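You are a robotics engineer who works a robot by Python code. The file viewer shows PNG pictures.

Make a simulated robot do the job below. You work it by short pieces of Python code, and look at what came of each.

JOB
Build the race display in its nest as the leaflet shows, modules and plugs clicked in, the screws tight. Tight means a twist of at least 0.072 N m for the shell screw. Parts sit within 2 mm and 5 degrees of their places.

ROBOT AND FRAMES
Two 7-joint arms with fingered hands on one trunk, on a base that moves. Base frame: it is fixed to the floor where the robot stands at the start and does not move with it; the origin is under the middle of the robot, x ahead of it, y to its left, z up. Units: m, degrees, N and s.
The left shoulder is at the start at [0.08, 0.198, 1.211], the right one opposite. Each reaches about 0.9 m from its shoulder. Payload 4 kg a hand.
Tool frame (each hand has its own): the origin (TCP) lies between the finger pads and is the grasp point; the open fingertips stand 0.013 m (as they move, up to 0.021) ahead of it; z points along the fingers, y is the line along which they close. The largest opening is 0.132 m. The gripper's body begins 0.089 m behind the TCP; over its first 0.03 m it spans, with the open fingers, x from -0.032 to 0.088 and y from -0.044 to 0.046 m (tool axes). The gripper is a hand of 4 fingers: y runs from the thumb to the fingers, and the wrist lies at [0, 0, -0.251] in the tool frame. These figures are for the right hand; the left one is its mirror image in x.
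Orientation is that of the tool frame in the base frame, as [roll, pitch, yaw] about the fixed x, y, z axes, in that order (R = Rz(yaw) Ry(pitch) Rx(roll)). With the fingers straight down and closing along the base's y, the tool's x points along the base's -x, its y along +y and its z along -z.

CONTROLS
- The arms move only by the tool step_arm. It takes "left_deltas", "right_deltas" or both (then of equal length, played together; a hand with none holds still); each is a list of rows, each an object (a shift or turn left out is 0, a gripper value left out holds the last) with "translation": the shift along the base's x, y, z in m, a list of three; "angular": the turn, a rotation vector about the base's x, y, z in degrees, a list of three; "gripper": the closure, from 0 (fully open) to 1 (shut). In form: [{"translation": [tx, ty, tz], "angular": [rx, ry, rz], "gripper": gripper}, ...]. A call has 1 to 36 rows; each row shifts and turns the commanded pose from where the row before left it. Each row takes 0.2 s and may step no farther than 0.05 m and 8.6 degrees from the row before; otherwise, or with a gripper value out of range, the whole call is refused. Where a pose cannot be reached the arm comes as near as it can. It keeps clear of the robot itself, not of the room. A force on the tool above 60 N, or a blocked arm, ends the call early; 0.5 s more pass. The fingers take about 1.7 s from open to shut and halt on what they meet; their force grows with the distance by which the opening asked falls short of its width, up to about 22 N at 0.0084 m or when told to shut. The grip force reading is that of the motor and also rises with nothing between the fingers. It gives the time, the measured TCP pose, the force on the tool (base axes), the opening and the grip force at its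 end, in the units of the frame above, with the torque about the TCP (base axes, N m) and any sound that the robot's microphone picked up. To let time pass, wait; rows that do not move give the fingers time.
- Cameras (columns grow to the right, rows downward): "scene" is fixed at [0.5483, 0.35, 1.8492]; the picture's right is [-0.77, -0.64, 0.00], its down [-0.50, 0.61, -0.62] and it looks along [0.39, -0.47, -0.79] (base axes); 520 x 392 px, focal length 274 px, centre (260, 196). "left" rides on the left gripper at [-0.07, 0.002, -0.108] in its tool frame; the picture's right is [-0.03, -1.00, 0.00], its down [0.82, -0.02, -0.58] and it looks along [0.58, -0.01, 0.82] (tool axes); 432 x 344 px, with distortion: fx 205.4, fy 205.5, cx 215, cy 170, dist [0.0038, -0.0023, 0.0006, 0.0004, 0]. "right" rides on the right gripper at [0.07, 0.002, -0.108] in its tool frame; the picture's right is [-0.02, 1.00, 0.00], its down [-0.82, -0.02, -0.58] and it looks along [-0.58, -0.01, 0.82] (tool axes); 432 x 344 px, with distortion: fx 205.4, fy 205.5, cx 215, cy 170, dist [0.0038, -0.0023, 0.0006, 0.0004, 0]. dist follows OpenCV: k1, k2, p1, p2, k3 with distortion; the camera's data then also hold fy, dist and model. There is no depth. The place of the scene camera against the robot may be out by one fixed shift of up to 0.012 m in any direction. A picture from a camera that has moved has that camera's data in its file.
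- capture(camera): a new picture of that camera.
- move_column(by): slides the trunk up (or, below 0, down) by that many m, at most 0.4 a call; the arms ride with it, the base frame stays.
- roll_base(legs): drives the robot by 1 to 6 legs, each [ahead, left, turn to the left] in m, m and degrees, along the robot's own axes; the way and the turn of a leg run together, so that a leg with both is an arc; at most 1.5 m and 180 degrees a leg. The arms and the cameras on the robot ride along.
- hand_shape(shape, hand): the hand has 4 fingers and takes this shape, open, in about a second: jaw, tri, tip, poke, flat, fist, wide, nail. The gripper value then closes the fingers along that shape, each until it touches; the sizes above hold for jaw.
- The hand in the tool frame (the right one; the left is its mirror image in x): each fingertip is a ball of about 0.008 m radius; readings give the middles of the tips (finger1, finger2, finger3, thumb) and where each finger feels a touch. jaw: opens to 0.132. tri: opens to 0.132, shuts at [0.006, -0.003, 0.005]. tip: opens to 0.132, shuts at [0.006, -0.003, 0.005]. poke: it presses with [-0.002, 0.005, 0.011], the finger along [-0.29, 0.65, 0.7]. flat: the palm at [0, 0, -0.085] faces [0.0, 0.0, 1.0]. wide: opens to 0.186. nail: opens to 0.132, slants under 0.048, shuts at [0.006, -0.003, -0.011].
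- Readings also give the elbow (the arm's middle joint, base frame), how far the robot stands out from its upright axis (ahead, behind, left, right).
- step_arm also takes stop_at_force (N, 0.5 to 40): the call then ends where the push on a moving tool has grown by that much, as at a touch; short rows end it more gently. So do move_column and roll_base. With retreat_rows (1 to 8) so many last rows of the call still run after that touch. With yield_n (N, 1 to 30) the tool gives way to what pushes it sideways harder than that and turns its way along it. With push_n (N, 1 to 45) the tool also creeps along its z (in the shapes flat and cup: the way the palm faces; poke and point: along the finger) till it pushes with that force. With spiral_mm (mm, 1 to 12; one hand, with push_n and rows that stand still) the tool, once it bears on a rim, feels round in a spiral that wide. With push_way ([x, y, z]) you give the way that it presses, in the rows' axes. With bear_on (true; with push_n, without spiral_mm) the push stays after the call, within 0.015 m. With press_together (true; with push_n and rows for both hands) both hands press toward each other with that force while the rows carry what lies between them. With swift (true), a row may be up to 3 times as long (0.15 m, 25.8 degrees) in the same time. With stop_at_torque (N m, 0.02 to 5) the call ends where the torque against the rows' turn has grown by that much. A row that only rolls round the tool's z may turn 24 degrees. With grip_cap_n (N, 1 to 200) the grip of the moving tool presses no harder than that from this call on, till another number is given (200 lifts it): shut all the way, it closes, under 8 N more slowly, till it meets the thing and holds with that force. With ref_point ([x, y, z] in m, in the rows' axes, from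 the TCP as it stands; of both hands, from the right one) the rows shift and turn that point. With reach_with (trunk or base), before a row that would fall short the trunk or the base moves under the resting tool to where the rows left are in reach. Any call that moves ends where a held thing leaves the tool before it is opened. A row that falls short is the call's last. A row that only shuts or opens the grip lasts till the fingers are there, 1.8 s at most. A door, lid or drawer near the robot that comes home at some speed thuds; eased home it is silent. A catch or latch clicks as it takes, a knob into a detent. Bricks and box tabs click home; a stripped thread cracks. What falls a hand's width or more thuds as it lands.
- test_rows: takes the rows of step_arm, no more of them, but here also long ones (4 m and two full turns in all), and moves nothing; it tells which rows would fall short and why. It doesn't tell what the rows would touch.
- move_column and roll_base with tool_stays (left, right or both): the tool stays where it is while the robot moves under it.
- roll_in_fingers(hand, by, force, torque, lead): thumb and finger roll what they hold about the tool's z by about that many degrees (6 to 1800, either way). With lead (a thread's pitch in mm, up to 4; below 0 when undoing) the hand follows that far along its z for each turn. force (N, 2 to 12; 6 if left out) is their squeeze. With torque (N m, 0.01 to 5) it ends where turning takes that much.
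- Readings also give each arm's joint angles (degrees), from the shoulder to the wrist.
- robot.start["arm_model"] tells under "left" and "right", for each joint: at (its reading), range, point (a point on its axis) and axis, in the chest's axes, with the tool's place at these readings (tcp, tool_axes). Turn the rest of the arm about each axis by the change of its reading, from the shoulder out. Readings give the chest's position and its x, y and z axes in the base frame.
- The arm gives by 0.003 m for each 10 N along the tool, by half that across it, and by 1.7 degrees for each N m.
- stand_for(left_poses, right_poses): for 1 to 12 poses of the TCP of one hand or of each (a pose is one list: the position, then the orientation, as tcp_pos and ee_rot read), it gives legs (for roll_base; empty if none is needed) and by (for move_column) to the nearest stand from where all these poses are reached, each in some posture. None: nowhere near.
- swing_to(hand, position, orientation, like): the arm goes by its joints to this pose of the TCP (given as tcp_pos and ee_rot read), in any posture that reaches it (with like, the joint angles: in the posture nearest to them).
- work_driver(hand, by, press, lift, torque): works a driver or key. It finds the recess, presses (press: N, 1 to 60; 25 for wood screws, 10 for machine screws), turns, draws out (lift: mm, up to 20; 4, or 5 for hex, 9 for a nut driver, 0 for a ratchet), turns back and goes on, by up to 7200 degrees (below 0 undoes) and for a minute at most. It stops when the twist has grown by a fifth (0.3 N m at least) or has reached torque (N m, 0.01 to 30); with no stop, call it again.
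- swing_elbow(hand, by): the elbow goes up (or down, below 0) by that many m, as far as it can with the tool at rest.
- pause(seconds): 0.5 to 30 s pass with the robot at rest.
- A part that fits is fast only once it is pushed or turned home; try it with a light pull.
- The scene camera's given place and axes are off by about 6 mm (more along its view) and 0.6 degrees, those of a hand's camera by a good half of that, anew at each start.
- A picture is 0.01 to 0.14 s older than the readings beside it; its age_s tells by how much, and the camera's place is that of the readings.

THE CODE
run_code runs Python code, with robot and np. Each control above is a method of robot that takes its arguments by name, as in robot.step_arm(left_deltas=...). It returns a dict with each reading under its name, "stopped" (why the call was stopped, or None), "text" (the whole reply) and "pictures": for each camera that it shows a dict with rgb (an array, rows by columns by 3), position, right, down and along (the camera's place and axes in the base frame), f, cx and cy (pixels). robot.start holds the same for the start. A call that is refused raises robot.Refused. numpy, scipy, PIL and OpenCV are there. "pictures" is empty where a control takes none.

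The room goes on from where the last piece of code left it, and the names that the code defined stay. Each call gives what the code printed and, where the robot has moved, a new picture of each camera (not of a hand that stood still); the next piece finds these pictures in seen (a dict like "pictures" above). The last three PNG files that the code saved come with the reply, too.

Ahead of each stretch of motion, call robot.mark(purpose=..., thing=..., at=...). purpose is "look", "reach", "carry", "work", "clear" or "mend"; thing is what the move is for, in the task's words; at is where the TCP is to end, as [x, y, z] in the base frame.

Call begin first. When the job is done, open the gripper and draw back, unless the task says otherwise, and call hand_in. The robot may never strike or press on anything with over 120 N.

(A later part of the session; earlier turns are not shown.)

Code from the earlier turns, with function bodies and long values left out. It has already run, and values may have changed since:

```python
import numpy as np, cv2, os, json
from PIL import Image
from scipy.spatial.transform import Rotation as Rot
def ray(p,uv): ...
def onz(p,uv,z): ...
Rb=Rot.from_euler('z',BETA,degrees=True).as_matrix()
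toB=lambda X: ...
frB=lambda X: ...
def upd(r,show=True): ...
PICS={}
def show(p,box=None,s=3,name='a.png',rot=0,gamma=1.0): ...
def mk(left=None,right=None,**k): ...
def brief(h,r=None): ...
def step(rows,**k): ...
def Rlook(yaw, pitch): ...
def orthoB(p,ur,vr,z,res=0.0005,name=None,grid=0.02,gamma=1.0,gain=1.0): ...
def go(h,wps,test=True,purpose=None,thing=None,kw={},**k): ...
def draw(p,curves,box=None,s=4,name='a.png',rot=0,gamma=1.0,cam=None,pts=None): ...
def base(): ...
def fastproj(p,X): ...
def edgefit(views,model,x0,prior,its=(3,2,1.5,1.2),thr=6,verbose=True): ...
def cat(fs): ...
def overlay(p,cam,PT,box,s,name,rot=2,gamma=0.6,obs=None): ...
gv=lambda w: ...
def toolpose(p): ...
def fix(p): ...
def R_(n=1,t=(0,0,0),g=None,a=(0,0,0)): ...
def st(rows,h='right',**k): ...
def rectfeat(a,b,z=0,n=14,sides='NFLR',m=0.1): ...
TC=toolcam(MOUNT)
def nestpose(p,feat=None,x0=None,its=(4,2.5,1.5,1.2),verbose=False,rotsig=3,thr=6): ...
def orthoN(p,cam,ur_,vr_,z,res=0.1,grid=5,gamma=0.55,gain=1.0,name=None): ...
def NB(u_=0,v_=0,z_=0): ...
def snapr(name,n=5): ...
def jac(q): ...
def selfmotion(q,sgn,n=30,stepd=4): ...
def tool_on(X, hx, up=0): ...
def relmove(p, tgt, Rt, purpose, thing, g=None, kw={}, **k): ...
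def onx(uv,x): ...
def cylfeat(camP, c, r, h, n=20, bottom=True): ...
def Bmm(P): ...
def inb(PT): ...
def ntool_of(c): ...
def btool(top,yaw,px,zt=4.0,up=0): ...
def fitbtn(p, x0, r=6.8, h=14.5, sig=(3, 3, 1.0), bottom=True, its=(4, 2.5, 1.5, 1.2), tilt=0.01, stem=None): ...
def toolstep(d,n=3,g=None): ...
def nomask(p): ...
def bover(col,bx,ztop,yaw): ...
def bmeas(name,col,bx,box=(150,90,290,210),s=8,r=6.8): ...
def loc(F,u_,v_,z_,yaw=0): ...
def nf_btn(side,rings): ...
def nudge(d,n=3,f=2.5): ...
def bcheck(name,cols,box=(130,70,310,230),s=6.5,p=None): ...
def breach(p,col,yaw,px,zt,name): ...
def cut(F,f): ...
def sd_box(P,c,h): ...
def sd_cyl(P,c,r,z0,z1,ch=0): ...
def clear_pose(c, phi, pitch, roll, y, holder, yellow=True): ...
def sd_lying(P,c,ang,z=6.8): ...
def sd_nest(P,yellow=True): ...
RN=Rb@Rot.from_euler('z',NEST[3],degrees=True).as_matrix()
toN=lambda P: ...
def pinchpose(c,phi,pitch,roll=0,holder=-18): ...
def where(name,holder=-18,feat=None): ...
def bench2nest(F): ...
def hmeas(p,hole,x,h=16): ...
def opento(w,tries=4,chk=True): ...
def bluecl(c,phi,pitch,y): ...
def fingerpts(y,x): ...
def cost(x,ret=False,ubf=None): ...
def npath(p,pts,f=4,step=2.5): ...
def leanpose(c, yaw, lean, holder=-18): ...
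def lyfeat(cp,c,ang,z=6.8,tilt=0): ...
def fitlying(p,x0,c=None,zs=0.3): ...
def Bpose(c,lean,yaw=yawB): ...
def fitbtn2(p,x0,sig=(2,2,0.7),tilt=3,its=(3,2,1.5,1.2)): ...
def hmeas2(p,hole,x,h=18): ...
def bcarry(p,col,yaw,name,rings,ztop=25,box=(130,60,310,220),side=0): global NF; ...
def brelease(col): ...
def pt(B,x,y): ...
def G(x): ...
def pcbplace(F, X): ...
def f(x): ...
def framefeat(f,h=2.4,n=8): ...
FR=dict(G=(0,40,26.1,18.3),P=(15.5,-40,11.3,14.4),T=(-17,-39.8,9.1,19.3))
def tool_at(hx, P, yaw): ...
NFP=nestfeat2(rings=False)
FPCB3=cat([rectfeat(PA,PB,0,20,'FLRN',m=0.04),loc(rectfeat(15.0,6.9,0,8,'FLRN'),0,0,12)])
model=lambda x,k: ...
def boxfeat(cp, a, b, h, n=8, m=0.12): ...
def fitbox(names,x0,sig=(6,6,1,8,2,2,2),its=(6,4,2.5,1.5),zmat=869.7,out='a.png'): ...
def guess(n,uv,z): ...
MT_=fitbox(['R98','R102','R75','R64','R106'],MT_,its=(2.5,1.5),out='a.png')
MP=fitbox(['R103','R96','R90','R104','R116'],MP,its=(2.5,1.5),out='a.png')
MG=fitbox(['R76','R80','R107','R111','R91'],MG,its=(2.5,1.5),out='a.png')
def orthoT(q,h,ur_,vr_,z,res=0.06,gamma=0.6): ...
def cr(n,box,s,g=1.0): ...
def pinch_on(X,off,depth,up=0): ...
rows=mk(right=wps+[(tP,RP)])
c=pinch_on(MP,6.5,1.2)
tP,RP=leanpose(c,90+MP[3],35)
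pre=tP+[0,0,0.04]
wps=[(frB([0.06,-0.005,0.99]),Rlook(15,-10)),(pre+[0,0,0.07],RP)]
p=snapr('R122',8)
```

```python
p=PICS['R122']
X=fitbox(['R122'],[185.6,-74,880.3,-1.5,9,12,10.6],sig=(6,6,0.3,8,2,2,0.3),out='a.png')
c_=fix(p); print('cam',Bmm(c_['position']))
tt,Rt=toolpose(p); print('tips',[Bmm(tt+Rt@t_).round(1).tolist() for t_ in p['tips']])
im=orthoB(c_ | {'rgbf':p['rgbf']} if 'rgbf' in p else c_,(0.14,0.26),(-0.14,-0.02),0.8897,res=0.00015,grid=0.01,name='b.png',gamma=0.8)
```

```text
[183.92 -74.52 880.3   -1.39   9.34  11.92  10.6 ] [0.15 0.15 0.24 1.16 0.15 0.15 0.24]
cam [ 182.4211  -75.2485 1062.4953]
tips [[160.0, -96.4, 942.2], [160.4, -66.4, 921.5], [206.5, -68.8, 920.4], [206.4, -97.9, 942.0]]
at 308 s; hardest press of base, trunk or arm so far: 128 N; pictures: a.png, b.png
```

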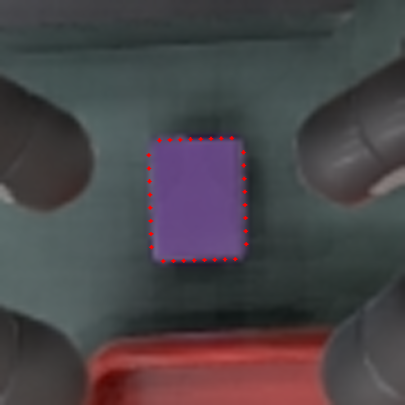

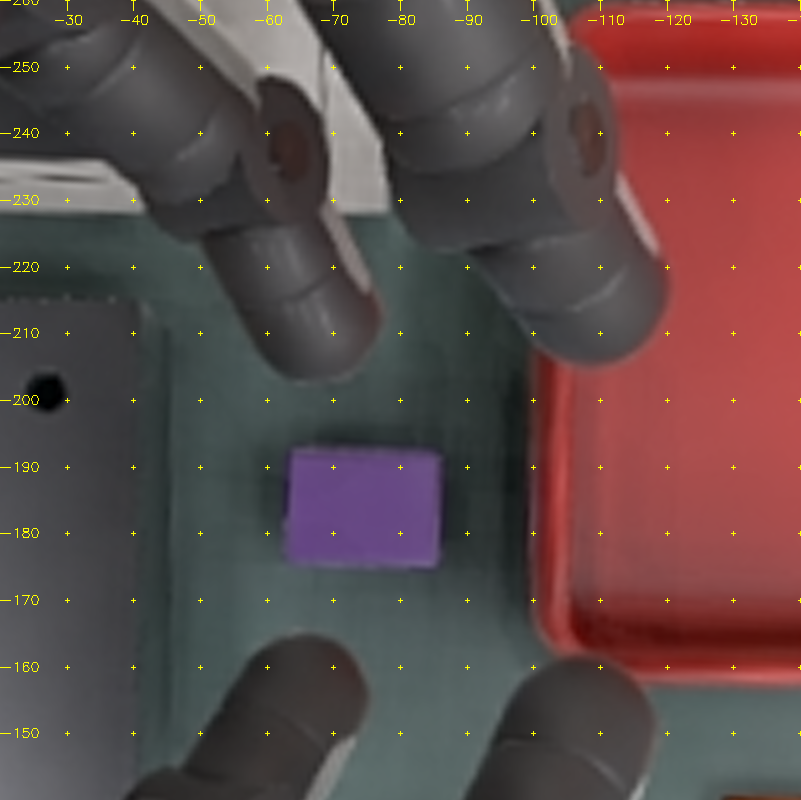

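```python
XP_=np.array([183.92,-74.52,880.3,-1.4,9.1,12,10.6])
c=pinch_on(XP_,6.5,1.4); tP,RP=leanpose(c,88.6,35)
r=go('right',[(tP,RP)],start=toolpose(p),kw=dict(stop_at_force=4),vmax=0.012)
p=snapr('R123',8)
X=fitbox(['R123'],XP_,sig=(3,3,0.3,4,1,1,0.3),its=(3,2,1.5),out='a.png')
tt,Rt=toolpose(p); print('tips',[Bmm(tt+Rt@t_).round(1).tolist() for t_ in p['tips']])
show(p,(100,60,330,260),4.5,'b.png',rot=2,gamma=0.7)
```

```text
STOPPED: stopped in row 6 (right hand): the force on the tool changed by as much as was asked; the commanded pose now lies on the row's line, as far along as the tool got
right B [ 0.1832 -0.0773  0.8959] yaw,tx,ty [ 88.5 -35.    0.8] F [-0.2, 0.5, -0.2] T [-0.04, 0.0, 0.05] open 0.03 grip 0.0 q [-12.7, 47.1, 7.6, 33.7, 6.4, -119.1, -127.1]
  > right_touch: [-, -, -, [0.0174, -0.0241, 0.0145]]
  > right joints allow a turn about the tool's z of: [300.0, -40.0]
  > hardest press of base, trunk or arm so far: 128 N
  > stops so far: 3
  > stopped in row 6 (right hand): the force on the tool changed by as much as was asked; the commanded pose now lies on the row's line, as far along as the tool got
[183.5  -74.12 880.3   -0.85   9.23  11.95  10.6 ] [0.12 0.12 0.24 0.9  0.12 0.12 0.24]
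tips [[160.0, -95.2, 903.4], [160.2, -65.2, 882.7], [206.4, -67.3, 881.8], [206.4, -96.3, 903.4]]
at 311 s; hardest press of base, trunk or arm so far: 128 N; pictures: scene, right, a.png, b.png
```

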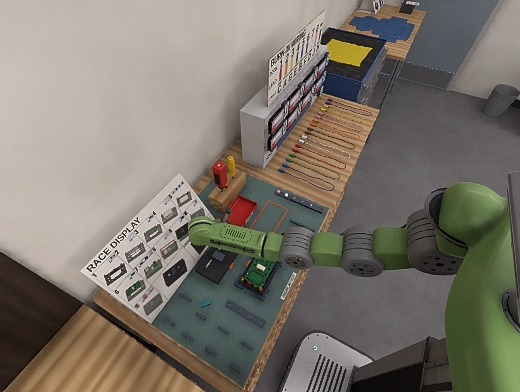

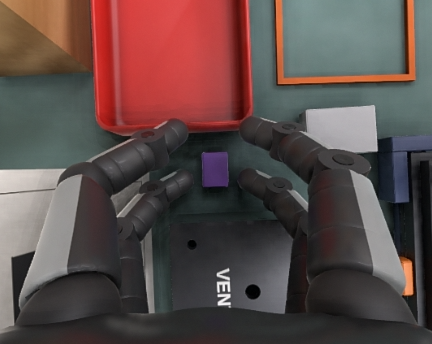

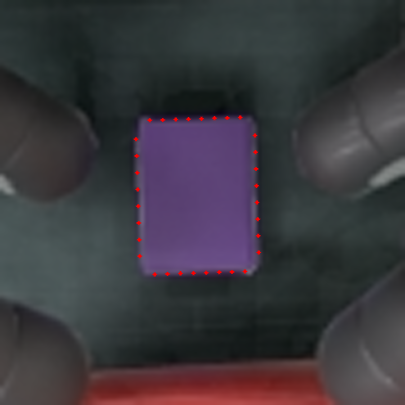

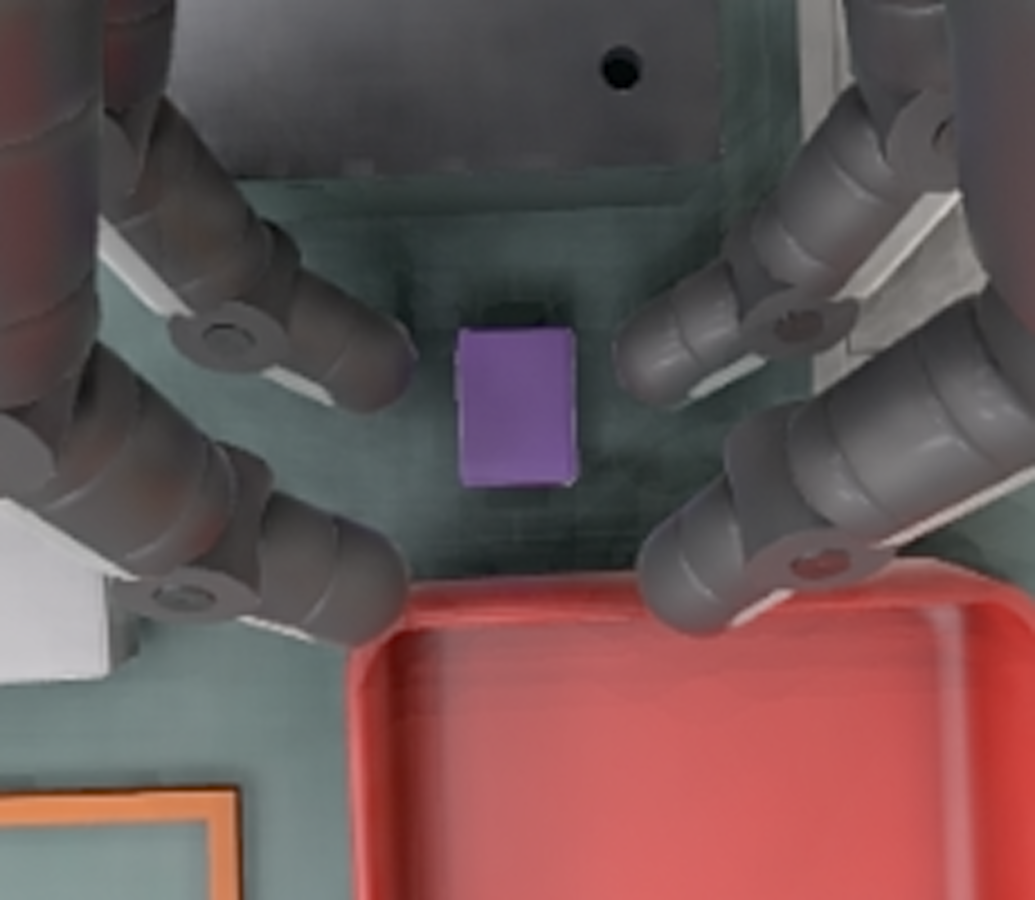

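```python
XP_=np.array([183.5,-74.12,880.3,-1.0,9.2,12,10.6])
t1,R1_=leanpose(frB([0.1835,-0.072,0.8845]),88.8,44)
tP,RP=leanpose(pinch_on(XP_,-8.3,1.2),89,50)
wps=[(t1,R1_),(tP,RP)]
rows=mk(right=wps,start=toolpose(p),vmax=0.008,wmax=3.5,smooth=0.004); print(len(rows['right_deltas']))
t=robot.test_rows(**rows)['text']; print(t)
if 'fall short' not in t:
    robot.mark(purpose='reach',thing='purple module',at=[float(x) for x in tP])
    r=step(rows,stop_at_force=4)
    p=snapr('R124',8)
    X=fitbox(['R124'],XP_,sig=(3,3,0.3,4,1,1,0.3),its=(3,2,1.5),out='a.png')
    tt,Rt=toolpose(p); print('tips',[Bmm(tt+Rt@t_).round(1).tolist() for t_ in p['tips']])
    show(p,(100,60,330,260),4.5,'b.png',rot=2,gamma=0.7)
```

```text
6
right hand would fall short: row 5 (row 5: the arm is stretched; short by 0.003 m and 2.0 degrees; the last pose is in reach with the trunk moved by -0.05 m; with reach_with the robot looks for a place from which the rows are in reach)
right fingertips at the last pose, as now bent (base frame): [[0.987, -0.043, 0.906], [0.983, -0.02, 0.878], [1.028, -0.012, 0.878], [1.032, -0.035, 0.906]]
at 311 s; hardest press of base, trunk or arm so far: 128 N; pictures: scene
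```

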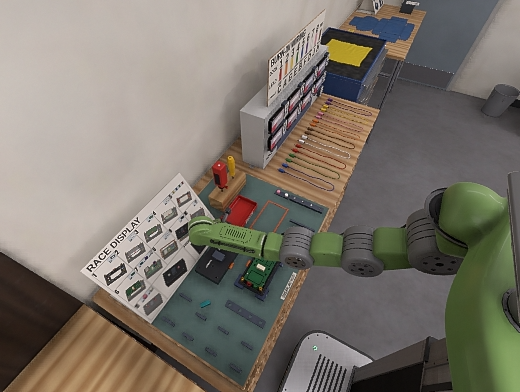

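```python
brief('left')
pl_=robot.capture(camera='left')['pictures']['left']; PICS['L124']=pl_
for n in ['L45','L124']: print(n,Bmm(PICS[n]['position']))
ps=robot.capture(camera='scene')['pictures']['scene']
Image.fromarray(np.hstack([cv2.resize(PICS[n]['rgb'],None,fx=1.5,fy=1.5) for n in ['L45','L124']])).save('a.png')
# the side table's edge, in the scene camera and the left camera
for z in (0.87,0.9,0.93,0.96):
    a=[toB(onz(ps,np.array([uv]),z)[0])[:2].round(3).tolist() for uv in ([90.,305],[150.,343],[215.,385])]
    b=[toB(onz(pl_,np.array([uv]),z)[0])[:2].round(3).tolist() for uv in ([140.,176],[215.,178],[300.,180])]
    print(z,a,b)
```

```text
left B [0.0127 0.5298 1.0207] yaw,tx,ty [90.   0.2  0.2] F [0.5, -0.4, -0.7] T [-0.03, -0.02, -0.05] open 0.1318 grip 0.0 q [26.4, -6.5, 88.1, 34.0, 113.4, 155.1, -92.8]
L45 [ -23.6873  464.6527 1201.1   ]
L124 [  11.5627  601.7307 1128.    ]
0.87 [[0.59, 1.061], [0.288, 0.858], [0.008, 0.67]] [[-0.059, 0.625], [0.076, 0.716], [0.231, 0.82]]
0.9 [[0.567, 1.045], [0.274, 0.849], [0.002, 0.666]] [[-0.049, 0.631], [0.071, 0.712], [0.207, 0.804]]
0.93 [[0.544, 1.03], [0.261, 0.84], [-0.003, 0.663]] [[-0.039, 0.638], [0.065, 0.708], [0.184, 0.788]]
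0.96 [[0.521, 1.015], [0.247, 0.831], [-0.008, 0.659]] [[-0.029, 0.645], [0.059, 0.704], [0.16, 0.772]]
at 311 s; hardest press of base, trunk or arm so far: 128 N; pictures: a.png
```

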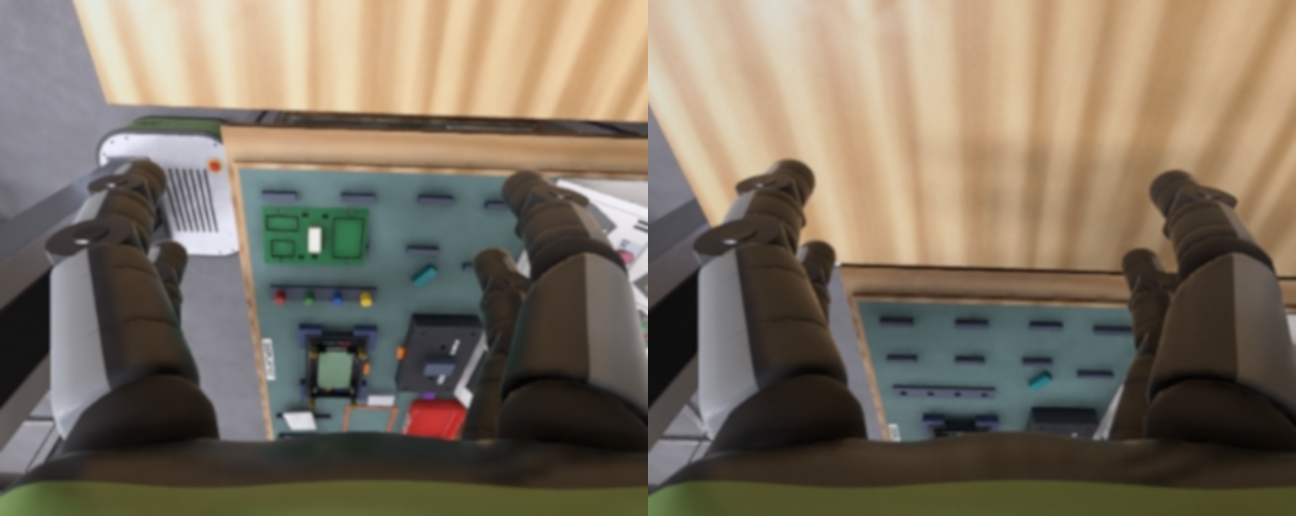

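```python
def gz(c,uv,z):
    r_=ray(c,np.array(uv,float))[0]; return toB(c['position']+r_*(z-c['position'][2])/r_[2])
for z in (0.84,0.87,0.9,0.93,0.96):
    print(z,[gz(PICS['L45'],uv,z)[:2].round(3).tolist() for uv in ([70,69],[215,75],[400,81])],[gz(pl_,uv,z)[:2].round(3).tolist() for uv in ([128,175],[215,178],[300,180])],[gz(ps,uv,z)[:2].round(3).tolist() for uv in ([90,305],[215,385])])
```

```text
0.84 [[-0.254, 0.405], [-0.023, 0.401], [0.281, 0.4]] [[-0.136, 0.386], [0.016, 0.384], [0.166, 0.384]] [[0.479, 0.393], [-0.046, 0.376]]
0.87 [[-0.235, 0.41], [-0.023, 0.407], [0.256, 0.405]] [[-0.12, 0.408], [0.016, 0.407], [0.15, 0.406]] [[0.458, 0.393], [-0.05, 0.375]]
0.9 [[-0.216, 0.415], [-0.023, 0.412], [0.23, 0.41]] [[-0.105, 0.431], [0.015, 0.429], [0.134, 0.429]] [[0.438, 0.392], [-0.055, 0.375]]
0.93 [[-0.197, 0.42], [-0.023, 0.417], [0.205, 0.416]] [[-0.09, 0.453], [0.015, 0.452], [0.118, 0.452]] [[0.418, 0.391], [-0.059, 0.375]]
0.96 [[-0.178, 0.425], [-0.023, 0.422], [0.18, 0.421]] [[-0.074, 0.476], [0.014, 0.475], [0.102, 0.475]] [[0.398, 0.39], [-0.064, 0.374]]
at 311 s; hardest press of base, trunk or arm so far: 128 N; pictures: none, as the robot has not moved
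```

```python
t1,R1_=leanpose(frB([0.1835,-0.075,0.887]),88.8,44)
robot.mark(purpose='reach',thing='purple module',at=[float(x) for x in tP])
r=go('right',[(t1,R1_)],start=toolpose(p),vmax=0.008,wmax=3.5,kw=dict(stop_at_force=4))
r=upd(robot.move_column(by=-0.04,tool_stays='right')); brief('right'); base()
p=snapr('R124',8)
X=fitbox(['R124'],XP_,sig=(3,3,0.3,4,1,1,0.3),its=(3,2,1.5),out='a.png')
tt,Rt=toolpose(p); print('tips',[Bmm(tt+Rt@t_).round(1).tolist() for t_ in p['tips']])
```

```text
right B [ 0.183  -0.085   0.9019] yaw,tx,ty [ 88.2 -43.9   1.3] F [0.5, -0.3, -0.1] T [-0.03, -0.01, 0.01] open 0.0296 grip 0.1 q [-15.0, 52.9, 2.0, 27.2, -2.6, -117.2, -123.3]
  > right joints allow a turn about the tool's z of: [290.0, -50.0]
  > hardest press of base, trunk or arm so far: 128 N
  > stops so far: 3
right B [ 0.1824 -0.0851  0.9023] yaw,tx,ty [ 88.3 -43.7   1.1] F [0.1, -0.5, 0.0] T [0.0, -0.01, -0.02] open 0.0296 grip 0.1 q [-15.0, 48.5, 6.3, 36.5, 2.6, -127.6, -123.3]
base B [-0.4681  0.1327] head 0.2 R shoulder [-0.3862 -0.0632  1.2933]
[183.52 -75.13 880.3   -1.04   9.28  11.91  10.6 ] [0.12 0.13 0.24 0.95 0.12 0.13 0.24]
tips [[158.7, -101.4, 912.2], [158.9, -74.9, 887.1], [205.1, -77.2, 886.5], [205.1, -102.6, 912.3]]
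at 314 s; hardest press of base, trunk or arm so far: 128 N; pictures: scene, right, left, a.png
```

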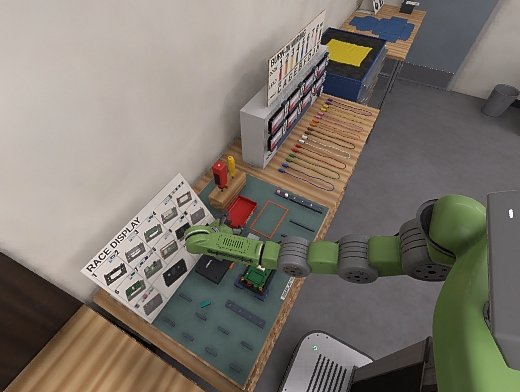

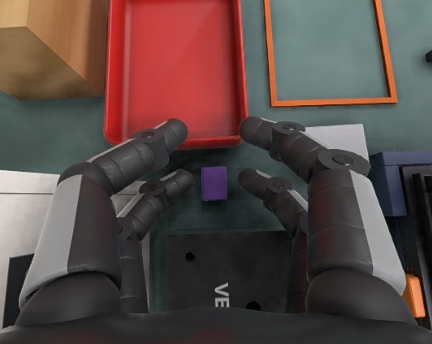

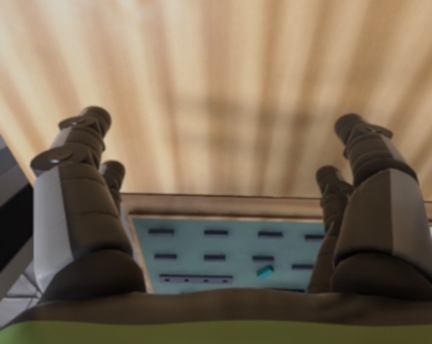

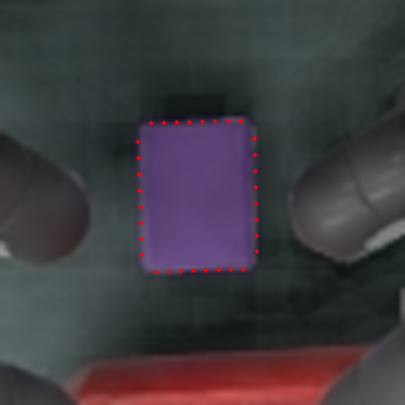

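```python
XP_=np.array([183.5,-75.0,880.3,-1.0,9.2,12,10.6])
tP,RP=leanpose(pinch_on(XP_,-8.2,1.2),89,50)
r=go('right',[(tP,RP)],start=toolpose(p),vmax=0.006,wmax=3,kw=dict(stop_at_force=3))
p=snapr('R125',8)
X=fitbox(['R125'],XP_,sig=(3,3,0.3,4,1,1,0.3),its=(3,2,1.5),out='a.png')
tt,Rt=toolpose(p); print('tips',[Bmm(tt+Rt@t_).round(1).tolist() for t_ in p['tips']])
show(p,(100,60,330,260),4.5,'b.png',rot=2,gamma=0.7)
```

```text
right B [ 0.1832 -0.0896  0.8963] yaw,tx,ty [ 89.  -50.3   1. ] F [-0.3, 0.0, 1.1] T [0.05, 0.0, 0.01] open 0.0296 grip 0.1 q [-16.2, 53.9, 0.5, 29.7, -5.6, -122.8, -122.0]
  > right joints allow a turn about the tool's z of: [290.0, -50.0]
  > hardest press of base, trunk or arm so far: 128 N
  > stops so far: 3
[183.65 -74.06 880.29  -0.79   9.22  11.79  10.58] [0.11 0.12 0.24 0.83 0.11 0.11 0.24]
tips [[159.8, -105.2, 907.6], [159.5, -81.7, 879.7], [205.7, -83.4, 878.9], [206.2, -105.7, 907.5]]
at 316 s; hardest press of base, trunk or arm so far: 128 N; pictures: scene, right, a.png, b.png
```

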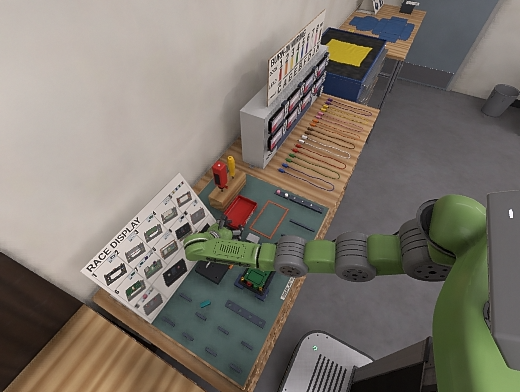

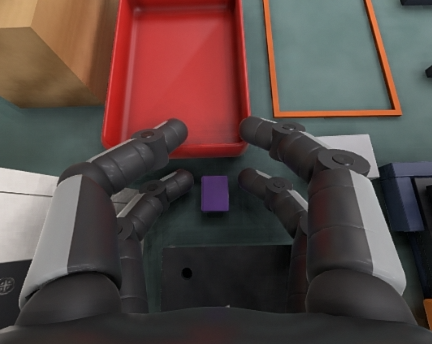

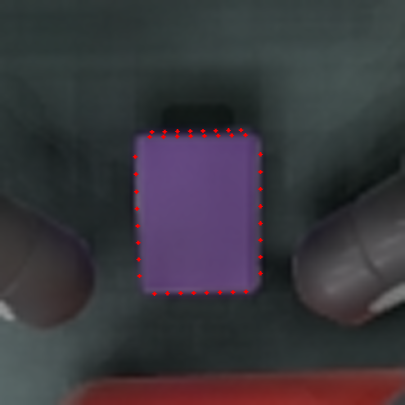

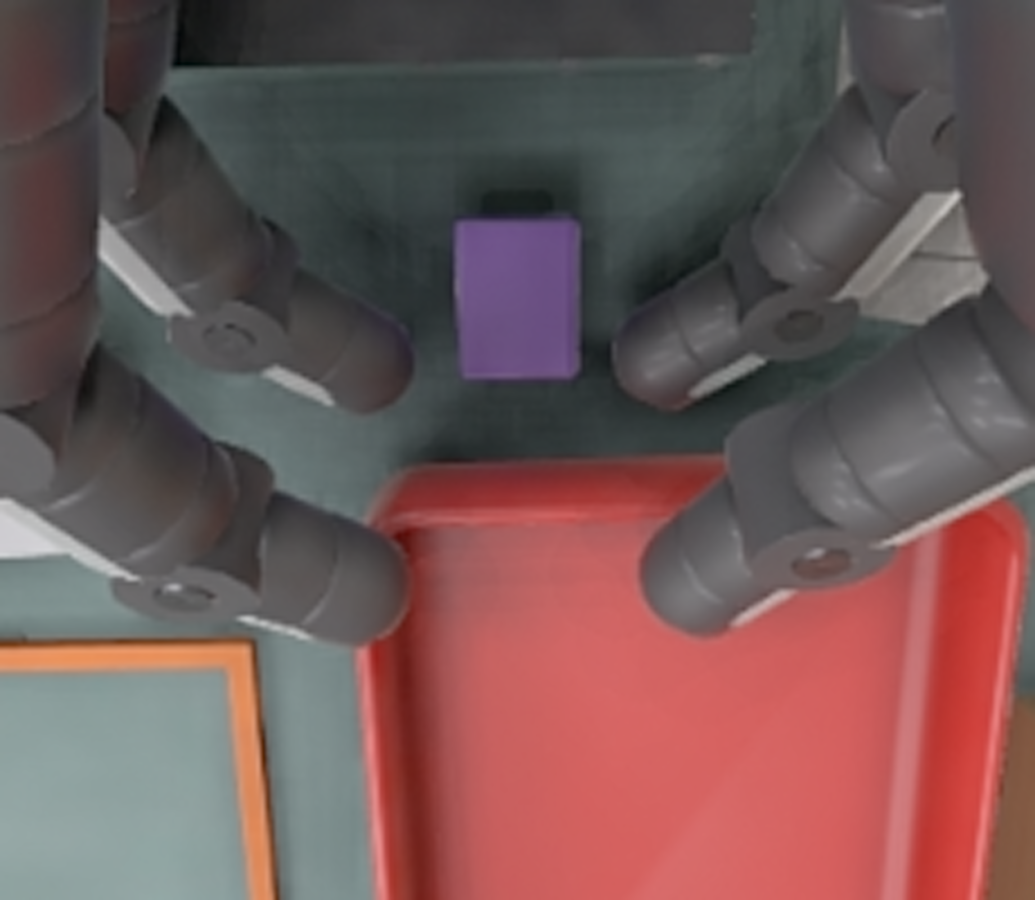

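```python
r=st(R_(1,g=1.0)+R_(2,g=1.0),grip_cap_n=7)
p=snapr('R126',8)
X=fitbox(['R126'],X,sig=(3,3,0.3,4,0.3,0.3,0.3),its=(3,2,1.5),out='a.png')
tt,Rt=toolpose(p); print('tips',[Bmm(tt+Rt@t_).round(1).tolist() for t_ in p['tips']])
show(p,(100,60,330,260),4.5,'b.png',rot=2,gamma=0.7)
```

```text
right B [ 0.1832 -0.0898  0.8961] yaw,tx,ty [ 89.1 -50.2   1. ] F [0.1, -0.8, 0.8] T [-0.03, -0.01, 0.0] open 0.0045 grip 6.8 q [-16.2, 53.8, 0.6, 29.8, -5.6, -122.8, -122.1]
  > left_mean force: [-0.1, 0.0, 0.06]
  > right_mean force: [0.1, 0.09, 0.57]
  > right_touch: [-, [-0.0176, 0.0101, 0.0051], [-0.0179, -0.0072, 0.0051], -]
  > right joints allow a turn about the tool's z of: [290.0, -50.0]
  > hardest press of base, trunk or arm so far: 128 N
  > stops so far: 3
  tips [[0.0181, 0.006, 0.0048], [-0.0176, 0.0162, 0.0048], [-0.0176, -0.0126, 0.0042], [0.0185, -0.0062, 0.004]]
[181.84 -73.67 880.27  -2.59   9.05  11.85  10.56] [0.21 0.15 0.24 1.44 0.14 0.13 0.24]
tips [[177.0, -105.8, 907.3], [166.9, -82.8, 879.9], [195.7, -82.7, 880.1], [189.2, -105.6, 908.0]]
at 318 s; hardest press of base, trunk or arm so far: 128 N; pictures: scene, right, a.png, b.png
```

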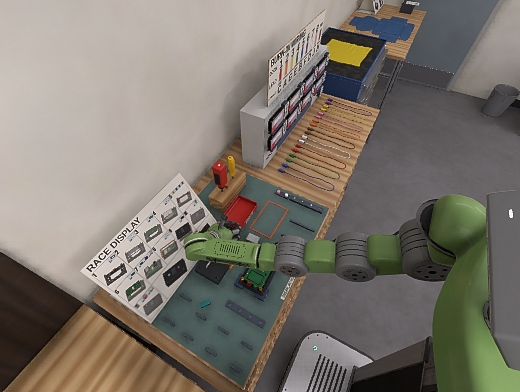

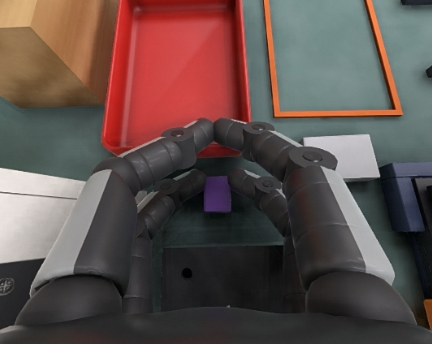

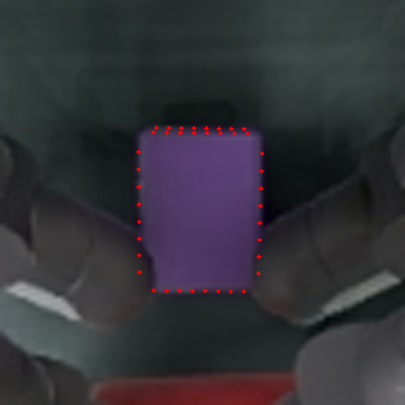

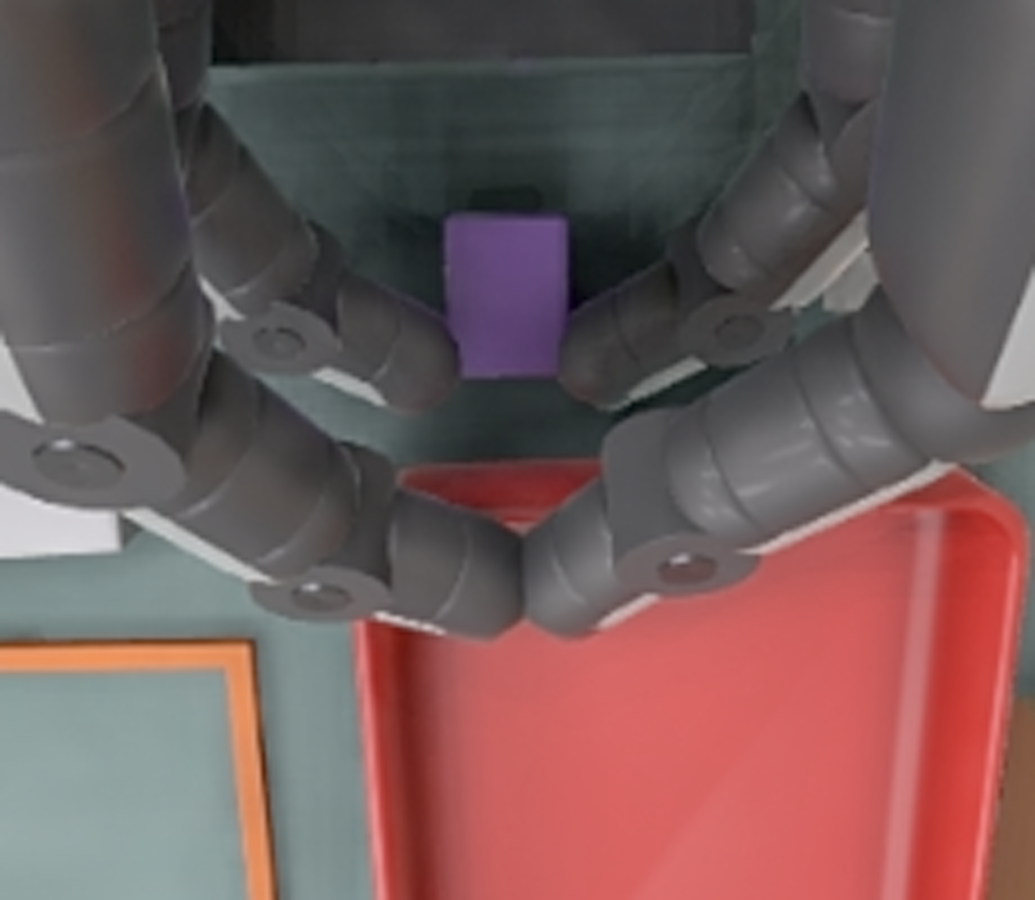

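```python
def inhand_from(X,tool):
    tt,Rt=tool; M=Rb@Rot.from_euler('z',X[3],degrees=True).as_matrix()
    return Rt.T@(frB(np.array(X[:3])/1000)-tt),Rt.T@M
def pert(H,x):   # x: shift (mm) and turn (deg) in the part's own axes
    return H[0]+H[1]@(np.array(x[:3])/1000),H[1]@Rot.from_rotvec(np.radians(x[3:6])).as_matrix()
def hplace(F,H): return F[0]@H[1].T/1000+H[0],F[1]@H[1].T
def fitH(p,H,feat,sig=(2,2,1,3,3,3),its=(3,2,1.5,1.2),thr=4,pivot=None):
    if callable(feat): feat=feat((TC['position']-H[0])@H[1]*1000)
    def prior(x):
        if pivot is None: return x/np.array(sig)
        d=x[:3]+np.cross(np.radians(x[3:]),pivot); return np.r_[d,x[3:]]/np.array(sig)
    x,sd,obs=edgefit([(p,lambda x:TC)],lambda x,k:hplace(feat,pert(H,x)),np.zeros(6),prior,its=its,thr=thr)
    print('in-hand change',x.round(2),'sd',sd.round(2)); H2=pert(H,x); return H2,hplace(feat,H2),obs[0]
HPu=inhand_from([181.9,-73.7,880.3,-2.6],toolpose(p))
robot.mark(purpose='carry',thing='purple module',at=[float(x) for x in NB(15.5,-56,45)])
r=upd(robot.move_column(by=0.10)); brief('right'); base(); print(r['right_touch'],r['right_fingertips'])
p=snapr('R127',8)
fP=lambda cp:boxfeat(cp,9.1,11.9,10.6)
H2,HP,ho=fitH(p,HPu,fP,sig=(1,1,0.7,6,2,3),pivot=[0,-9,-0.3])
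overlay(p,TC,HP,(170,150,270,240),8,'a.png',obs=ho);
```

```text
right B [ 0.1836 -0.0894  0.9945] yaw,tx,ty [ 89.  -50.3   1. ] F [-0.5, 0.3, 0.2] T [0.0, 0.02, -0.01] open 0.0045 grip 8.1 q [-16.3, 52.3, 5.0, 26.6, -5.7, -122.6, -122.0]
base B [-0.4682  0.1326] head 0.2 R shoulder [-0.3857 -0.064   1.3901]
[None, [-0.0185, 0.0097, 0.0049], [-0.018, -0.0078, 0.0055], None] [[0.0181, 0.006, 0.0048], [-0.0176, 0.0162, 0.0048], [-0.0176, -0.0126, 0.0042], [0.0185, -0.0062, 0.004]]
view 0 n 27 / 40 med px 0.17
in-hand change [-0.03  0.61 -0.47 -2.96  0.05 -0.53] sd [0.26 0.14 0.64 1.15 2.   1.15]
at 319 s; hardest press of base, trunk or arm so far: 128 N; pictures: scene, right, left, a.png
```

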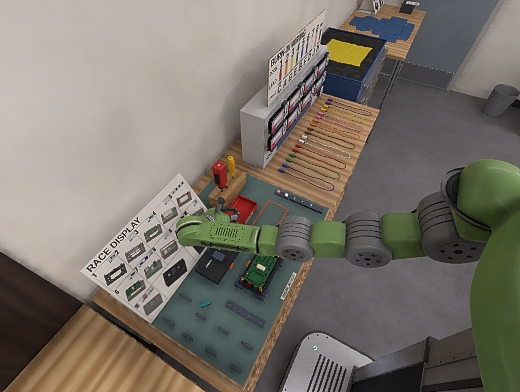

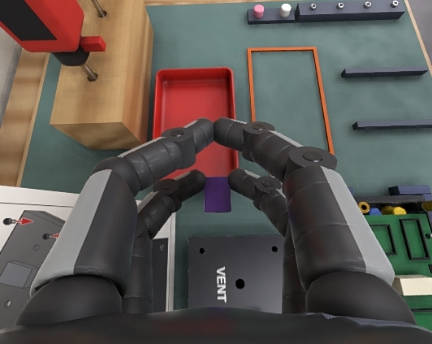

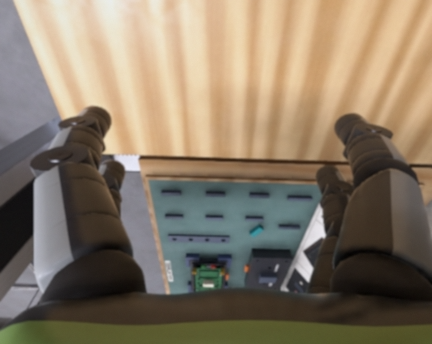

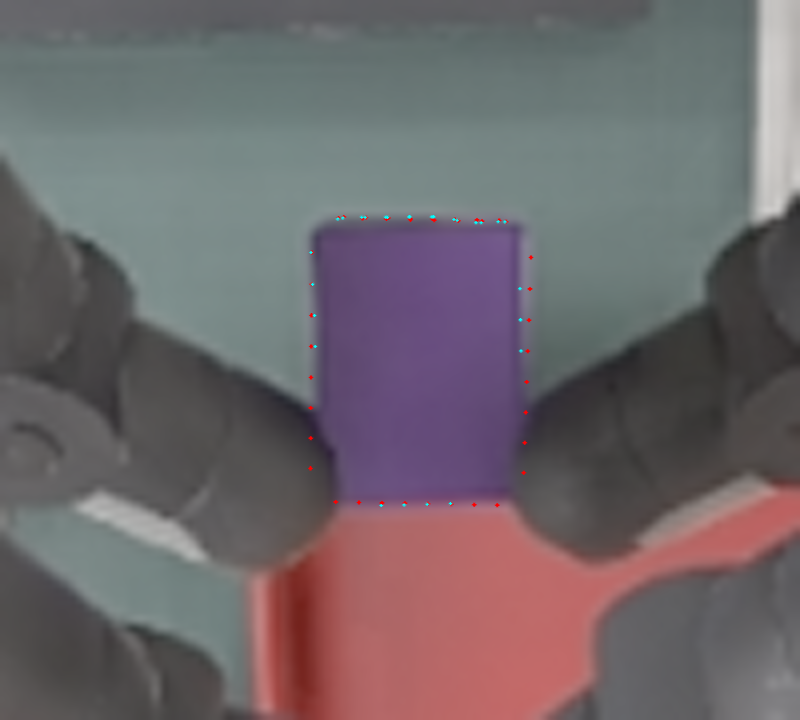

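```python
def toolH(H,u_,v_,z_,yaw=0,rx=0,ry=0):
    M=RN@Rot.from_euler('xyz',[rx,ry,yaw],degrees=True).as_matrix(); Rt=M@H[1].T
    return NB(u_,v_,z_)-Rt@H[0],Rt
def partN(tool,H):
    tt,Rt=tool; e=Rot.from_matrix(RN.T@Rt@H[1]).as_euler('xyz',degrees=True)
    return np.r_[toN(tt+Rt@H[0]),e[2],e[0],e[1]].round(2)
HPu2=pert(HPu,[0,0.3,-0.2,-1,0,-0.5])
t1,R1_=toolH(HPu2,30,-42,62); t2,R2_=toolH(HPu2,15.5,-40,38.6)
r=go('right',[(t1,R1_),(t2,R2_)],purpose='carry',thing='purple module',vmax=0.03,start=toolpose(p))
p=snapr('R128',8); show(p,(60,40,380,300),3.5,'a.png',rot=2,gamma=0.7)
print(FR); print(len(NFP[0]),len(FPCB3[0]),FPCB3[0].min(0),FPCB3[0].max(0))
```

```text
right B [ 0.0191 -0.0529  0.9329] yaw,tx,ty [ 93.  -49.5  -2.1] F [-0.2, 0.8, 0.3] T [0.04, -0.02, -0.01] open 0.0045 grip 7.3 q [-26.9, 4.5, 30.3, 61.0, 11.7, -147.8, -107.7]
  > right_touch: [-, [-0.0183, 0.0094, 0.0047], [-0.019, -0.0082, 0.004], -]
  > right joints allow a turn about the tool's z of: [280.0, -60.0]
  > hardest press of base, trunk or arm so far: 128 N
  > stops so far: 3
{'G': (0, 40, 26.1, 18.3), 'P': (15.5, -40, 11.3, 14.4), 'T': (-17, -39.8, 9.1, 19.3)}
192 112 [-36.2 -63.5   0. ] [36.2 63.5 12. ]
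at 322 s; hardest press of base, trunk or arm so far: 128 N; pictures: scene, right, a.png
```

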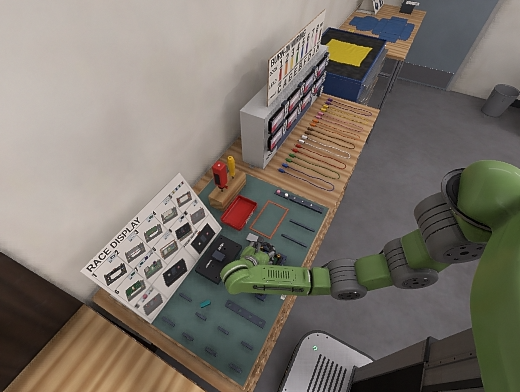

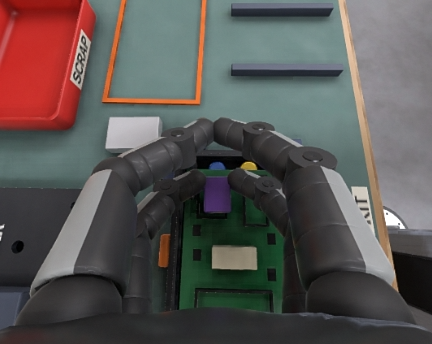

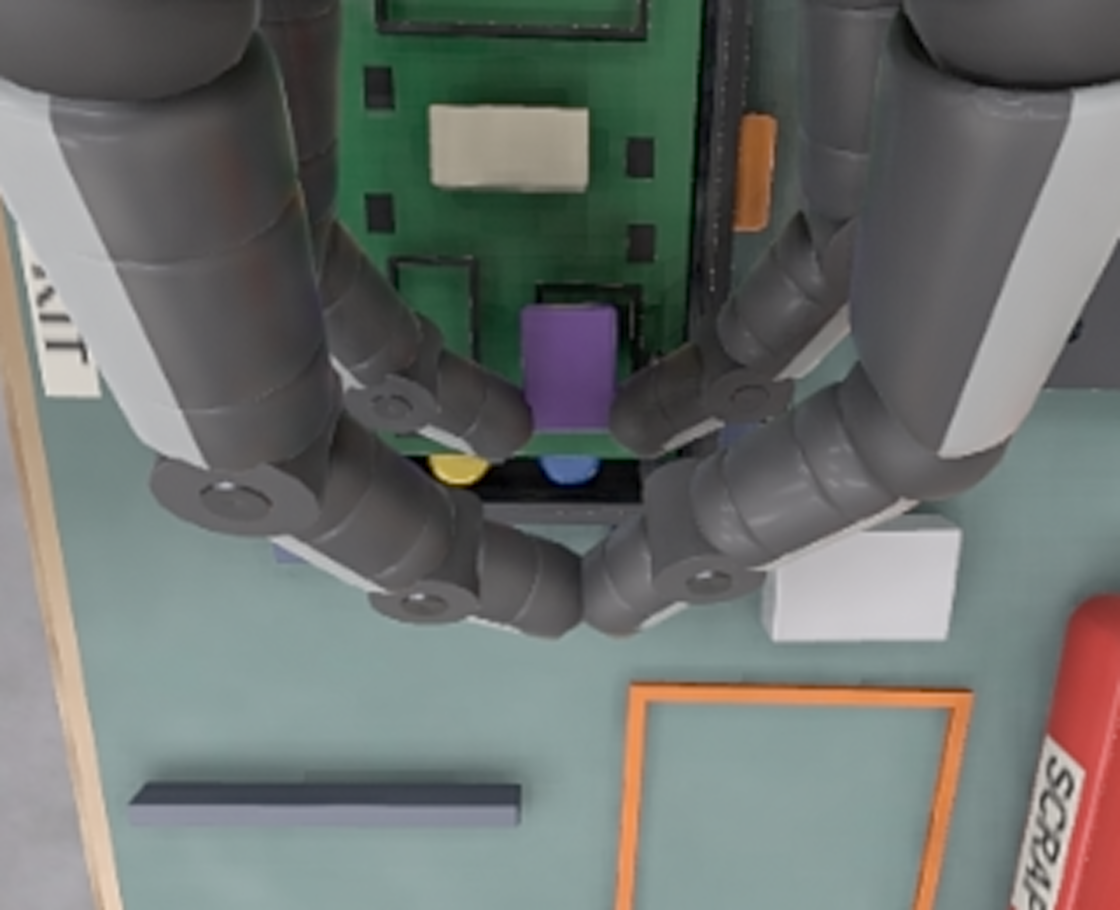

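```python
ZP=18.0
def pcbfeat(skip=''):
    F=[loc(rectfeat(36.2,63.5,0,16,'FLRN',m=0.05),0,0,ZP),loc(rectfeat(15,6.9,0,8,'FLRN',m=0.1),0,0,ZP+11.9)]
    for k,f in FR.items():
        if k not in skip: F.append(loc(rectfeat(f[2],f[3],0,8,'FLRN',m=0.08),f[0],f[1],ZP+2.4))
    return cat(F)
def meas2(p,H,feat,nfeat,box=(150,130,290,270),s=6.5,sig=(1,1,0.7,5,2,3),pivot=None,its=(6,4,2.5,1.5,1.2),full=None):
    H2,HP,ho=fitH(p,H,feat,sig=sig,pivot=pivot)
    m=p['mask'].copy().astype(np.uint8); hull=cv2.convexHull(np.round(fastproj(TC,HP[0] if full is None else hplace(full,H2)[0])).astype(np.int32))
    mm=np.zeros_like(m); cv2.fillPoly(mm,[hull],1); mm=cv2.dilate(mm,np.ones((5,5),np.uint8))
    q=dict(p,mask=(m|mm)>0); c,x,sd,o,PT=nestpose(q,nfeat,its=its,verbose=True,thr=4); print('cam corr',(Rb.T@x[:3]).round(2),(Rb.T@x[3:]).round(2),sd.round(2))
    p['ncam']=c; p['ntool']=ntool_of(c); p['H']=H2
    print('part in nest',partN(p['ntool'],H2))
    a=overlay(p,c,PT,box,s,None,obs=o); b=overlay(p,TC,HP,box,s,None,obs=ho)
    Image.fromarray(np.where(np.abs(b.astype(int)-draw(p,[],box,s,None,2,0.6)).sum(2,keepdims=True)>0,b,a)).save('a.png')
    return H2
H2=meas2(p,HPu2,fP,pcbfeat(),box=(160,150,300,305),pivot=[0,-9,-0.3])
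print('by readings',partN(toolpose(p),H2))
orthoN(p,p['ncam'],(-40,45),(-70,30),ZP+2.4,res=0.1,name='b.png');
```

```text
view 0 n 24 / 40 med px 0.10
in-hand change [-0.03  0.59 -0.4  -2.1   0.01  0.72] sd [0.18 0.15 0.69 1.19 2.   1.26]
view 0 n 72 / 192 med px 0.32
cam corr [-1.54 -0.54 -0.56] [-0.02  1.04 -0.39] [0.46 0.46 0.51 2.89 2.93 2.74]
part in nest [ 11.71 -40.68  39.01   0.42  -2.4    0.07]
by readings [ 13.4  -40.13  39.57   0.44  -2.4    0.01]
at 322 s; hardest press of base, trunk or arm so far: 128 N; pictures: a.png, b.png
```

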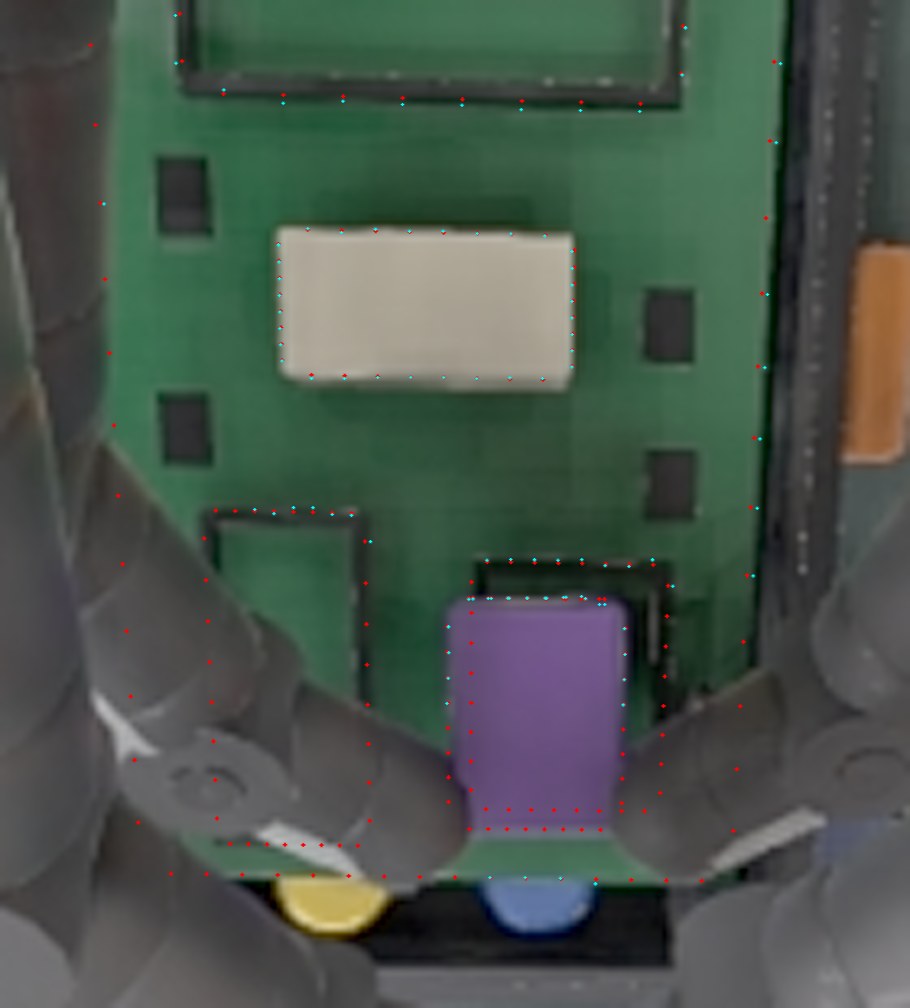

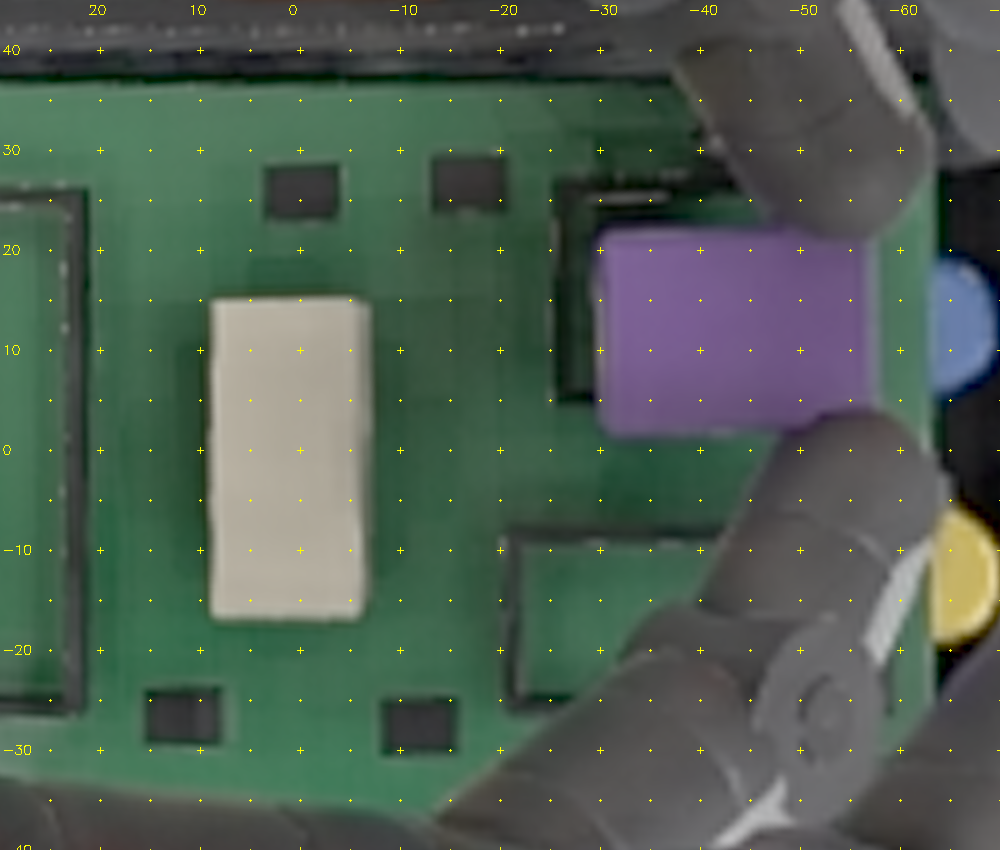

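```python
HPu2=pert(H2,[0,0,0.1,0.4,0,0])
t2,R2_=toolH(HPu2,15.5,-40.1,33.3)
r=go('right',[(t2,R2_)],start=p['ntool'],vmax=0.004,wmax=1.5,kw=dict(stop_at_force=3))
p=snapr('R129',8)
H2=meas2(p,HPu2,fP,pcbfeat(),box=(160,150,300,305),pivot=[0,-9,-0.3])
print('by readings',partN(toolpose(p),H2))
orthoN(p,p['ncam'],(-5,40),(-65,-15),ZP+2.4,res=0.05,name='b.png');
```

```text
right B [ 0.0252 -0.0543  0.9274] yaw,tx,ty [ 92.6 -47.3  -2. ] F [0.2, 0.7, -0.1] T [0.02, 0.01, 0.01] open 0.0045 grip 7.4 q [-25.8, 5.1, 29.6, 61.0, 11.7, -145.1, -109.4]
  > right_touch: [-, [-0.0185, 0.01, 0.0045], [-0.0185, -0.0079, 0.005], -]
  > right joints allow a turn about the tool's z of: [280.0, -60.0]
  > hardest press of base, trunk or arm so far: 128 N
  > stops so far: 3
view 0 n 15 / 32 med px 0.10
in-hand change [ 0.04  0.01 -0.18 -0.82  0.    0.22] sd [0.2  0.15 0.91 4.44 2.   1.38]
view 0 n 66 / 192 med px 0.31
cam corr [-1.78  0.38 -0.83] [-0.33  1.43 -1.4 ] [0.46 0.44 0.45 2.87 2.93 2.62]
part in nest [ 17.93 -40.08  32.64   0.35  -0.64  -0.17]
by readings [ 19.93 -40.4   33.47   0.43  -0.62  -0.25]
at 323 s; hardest press of base, trunk or arm so far: 128 N; pictures: scene, right, a.png, b.png
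```

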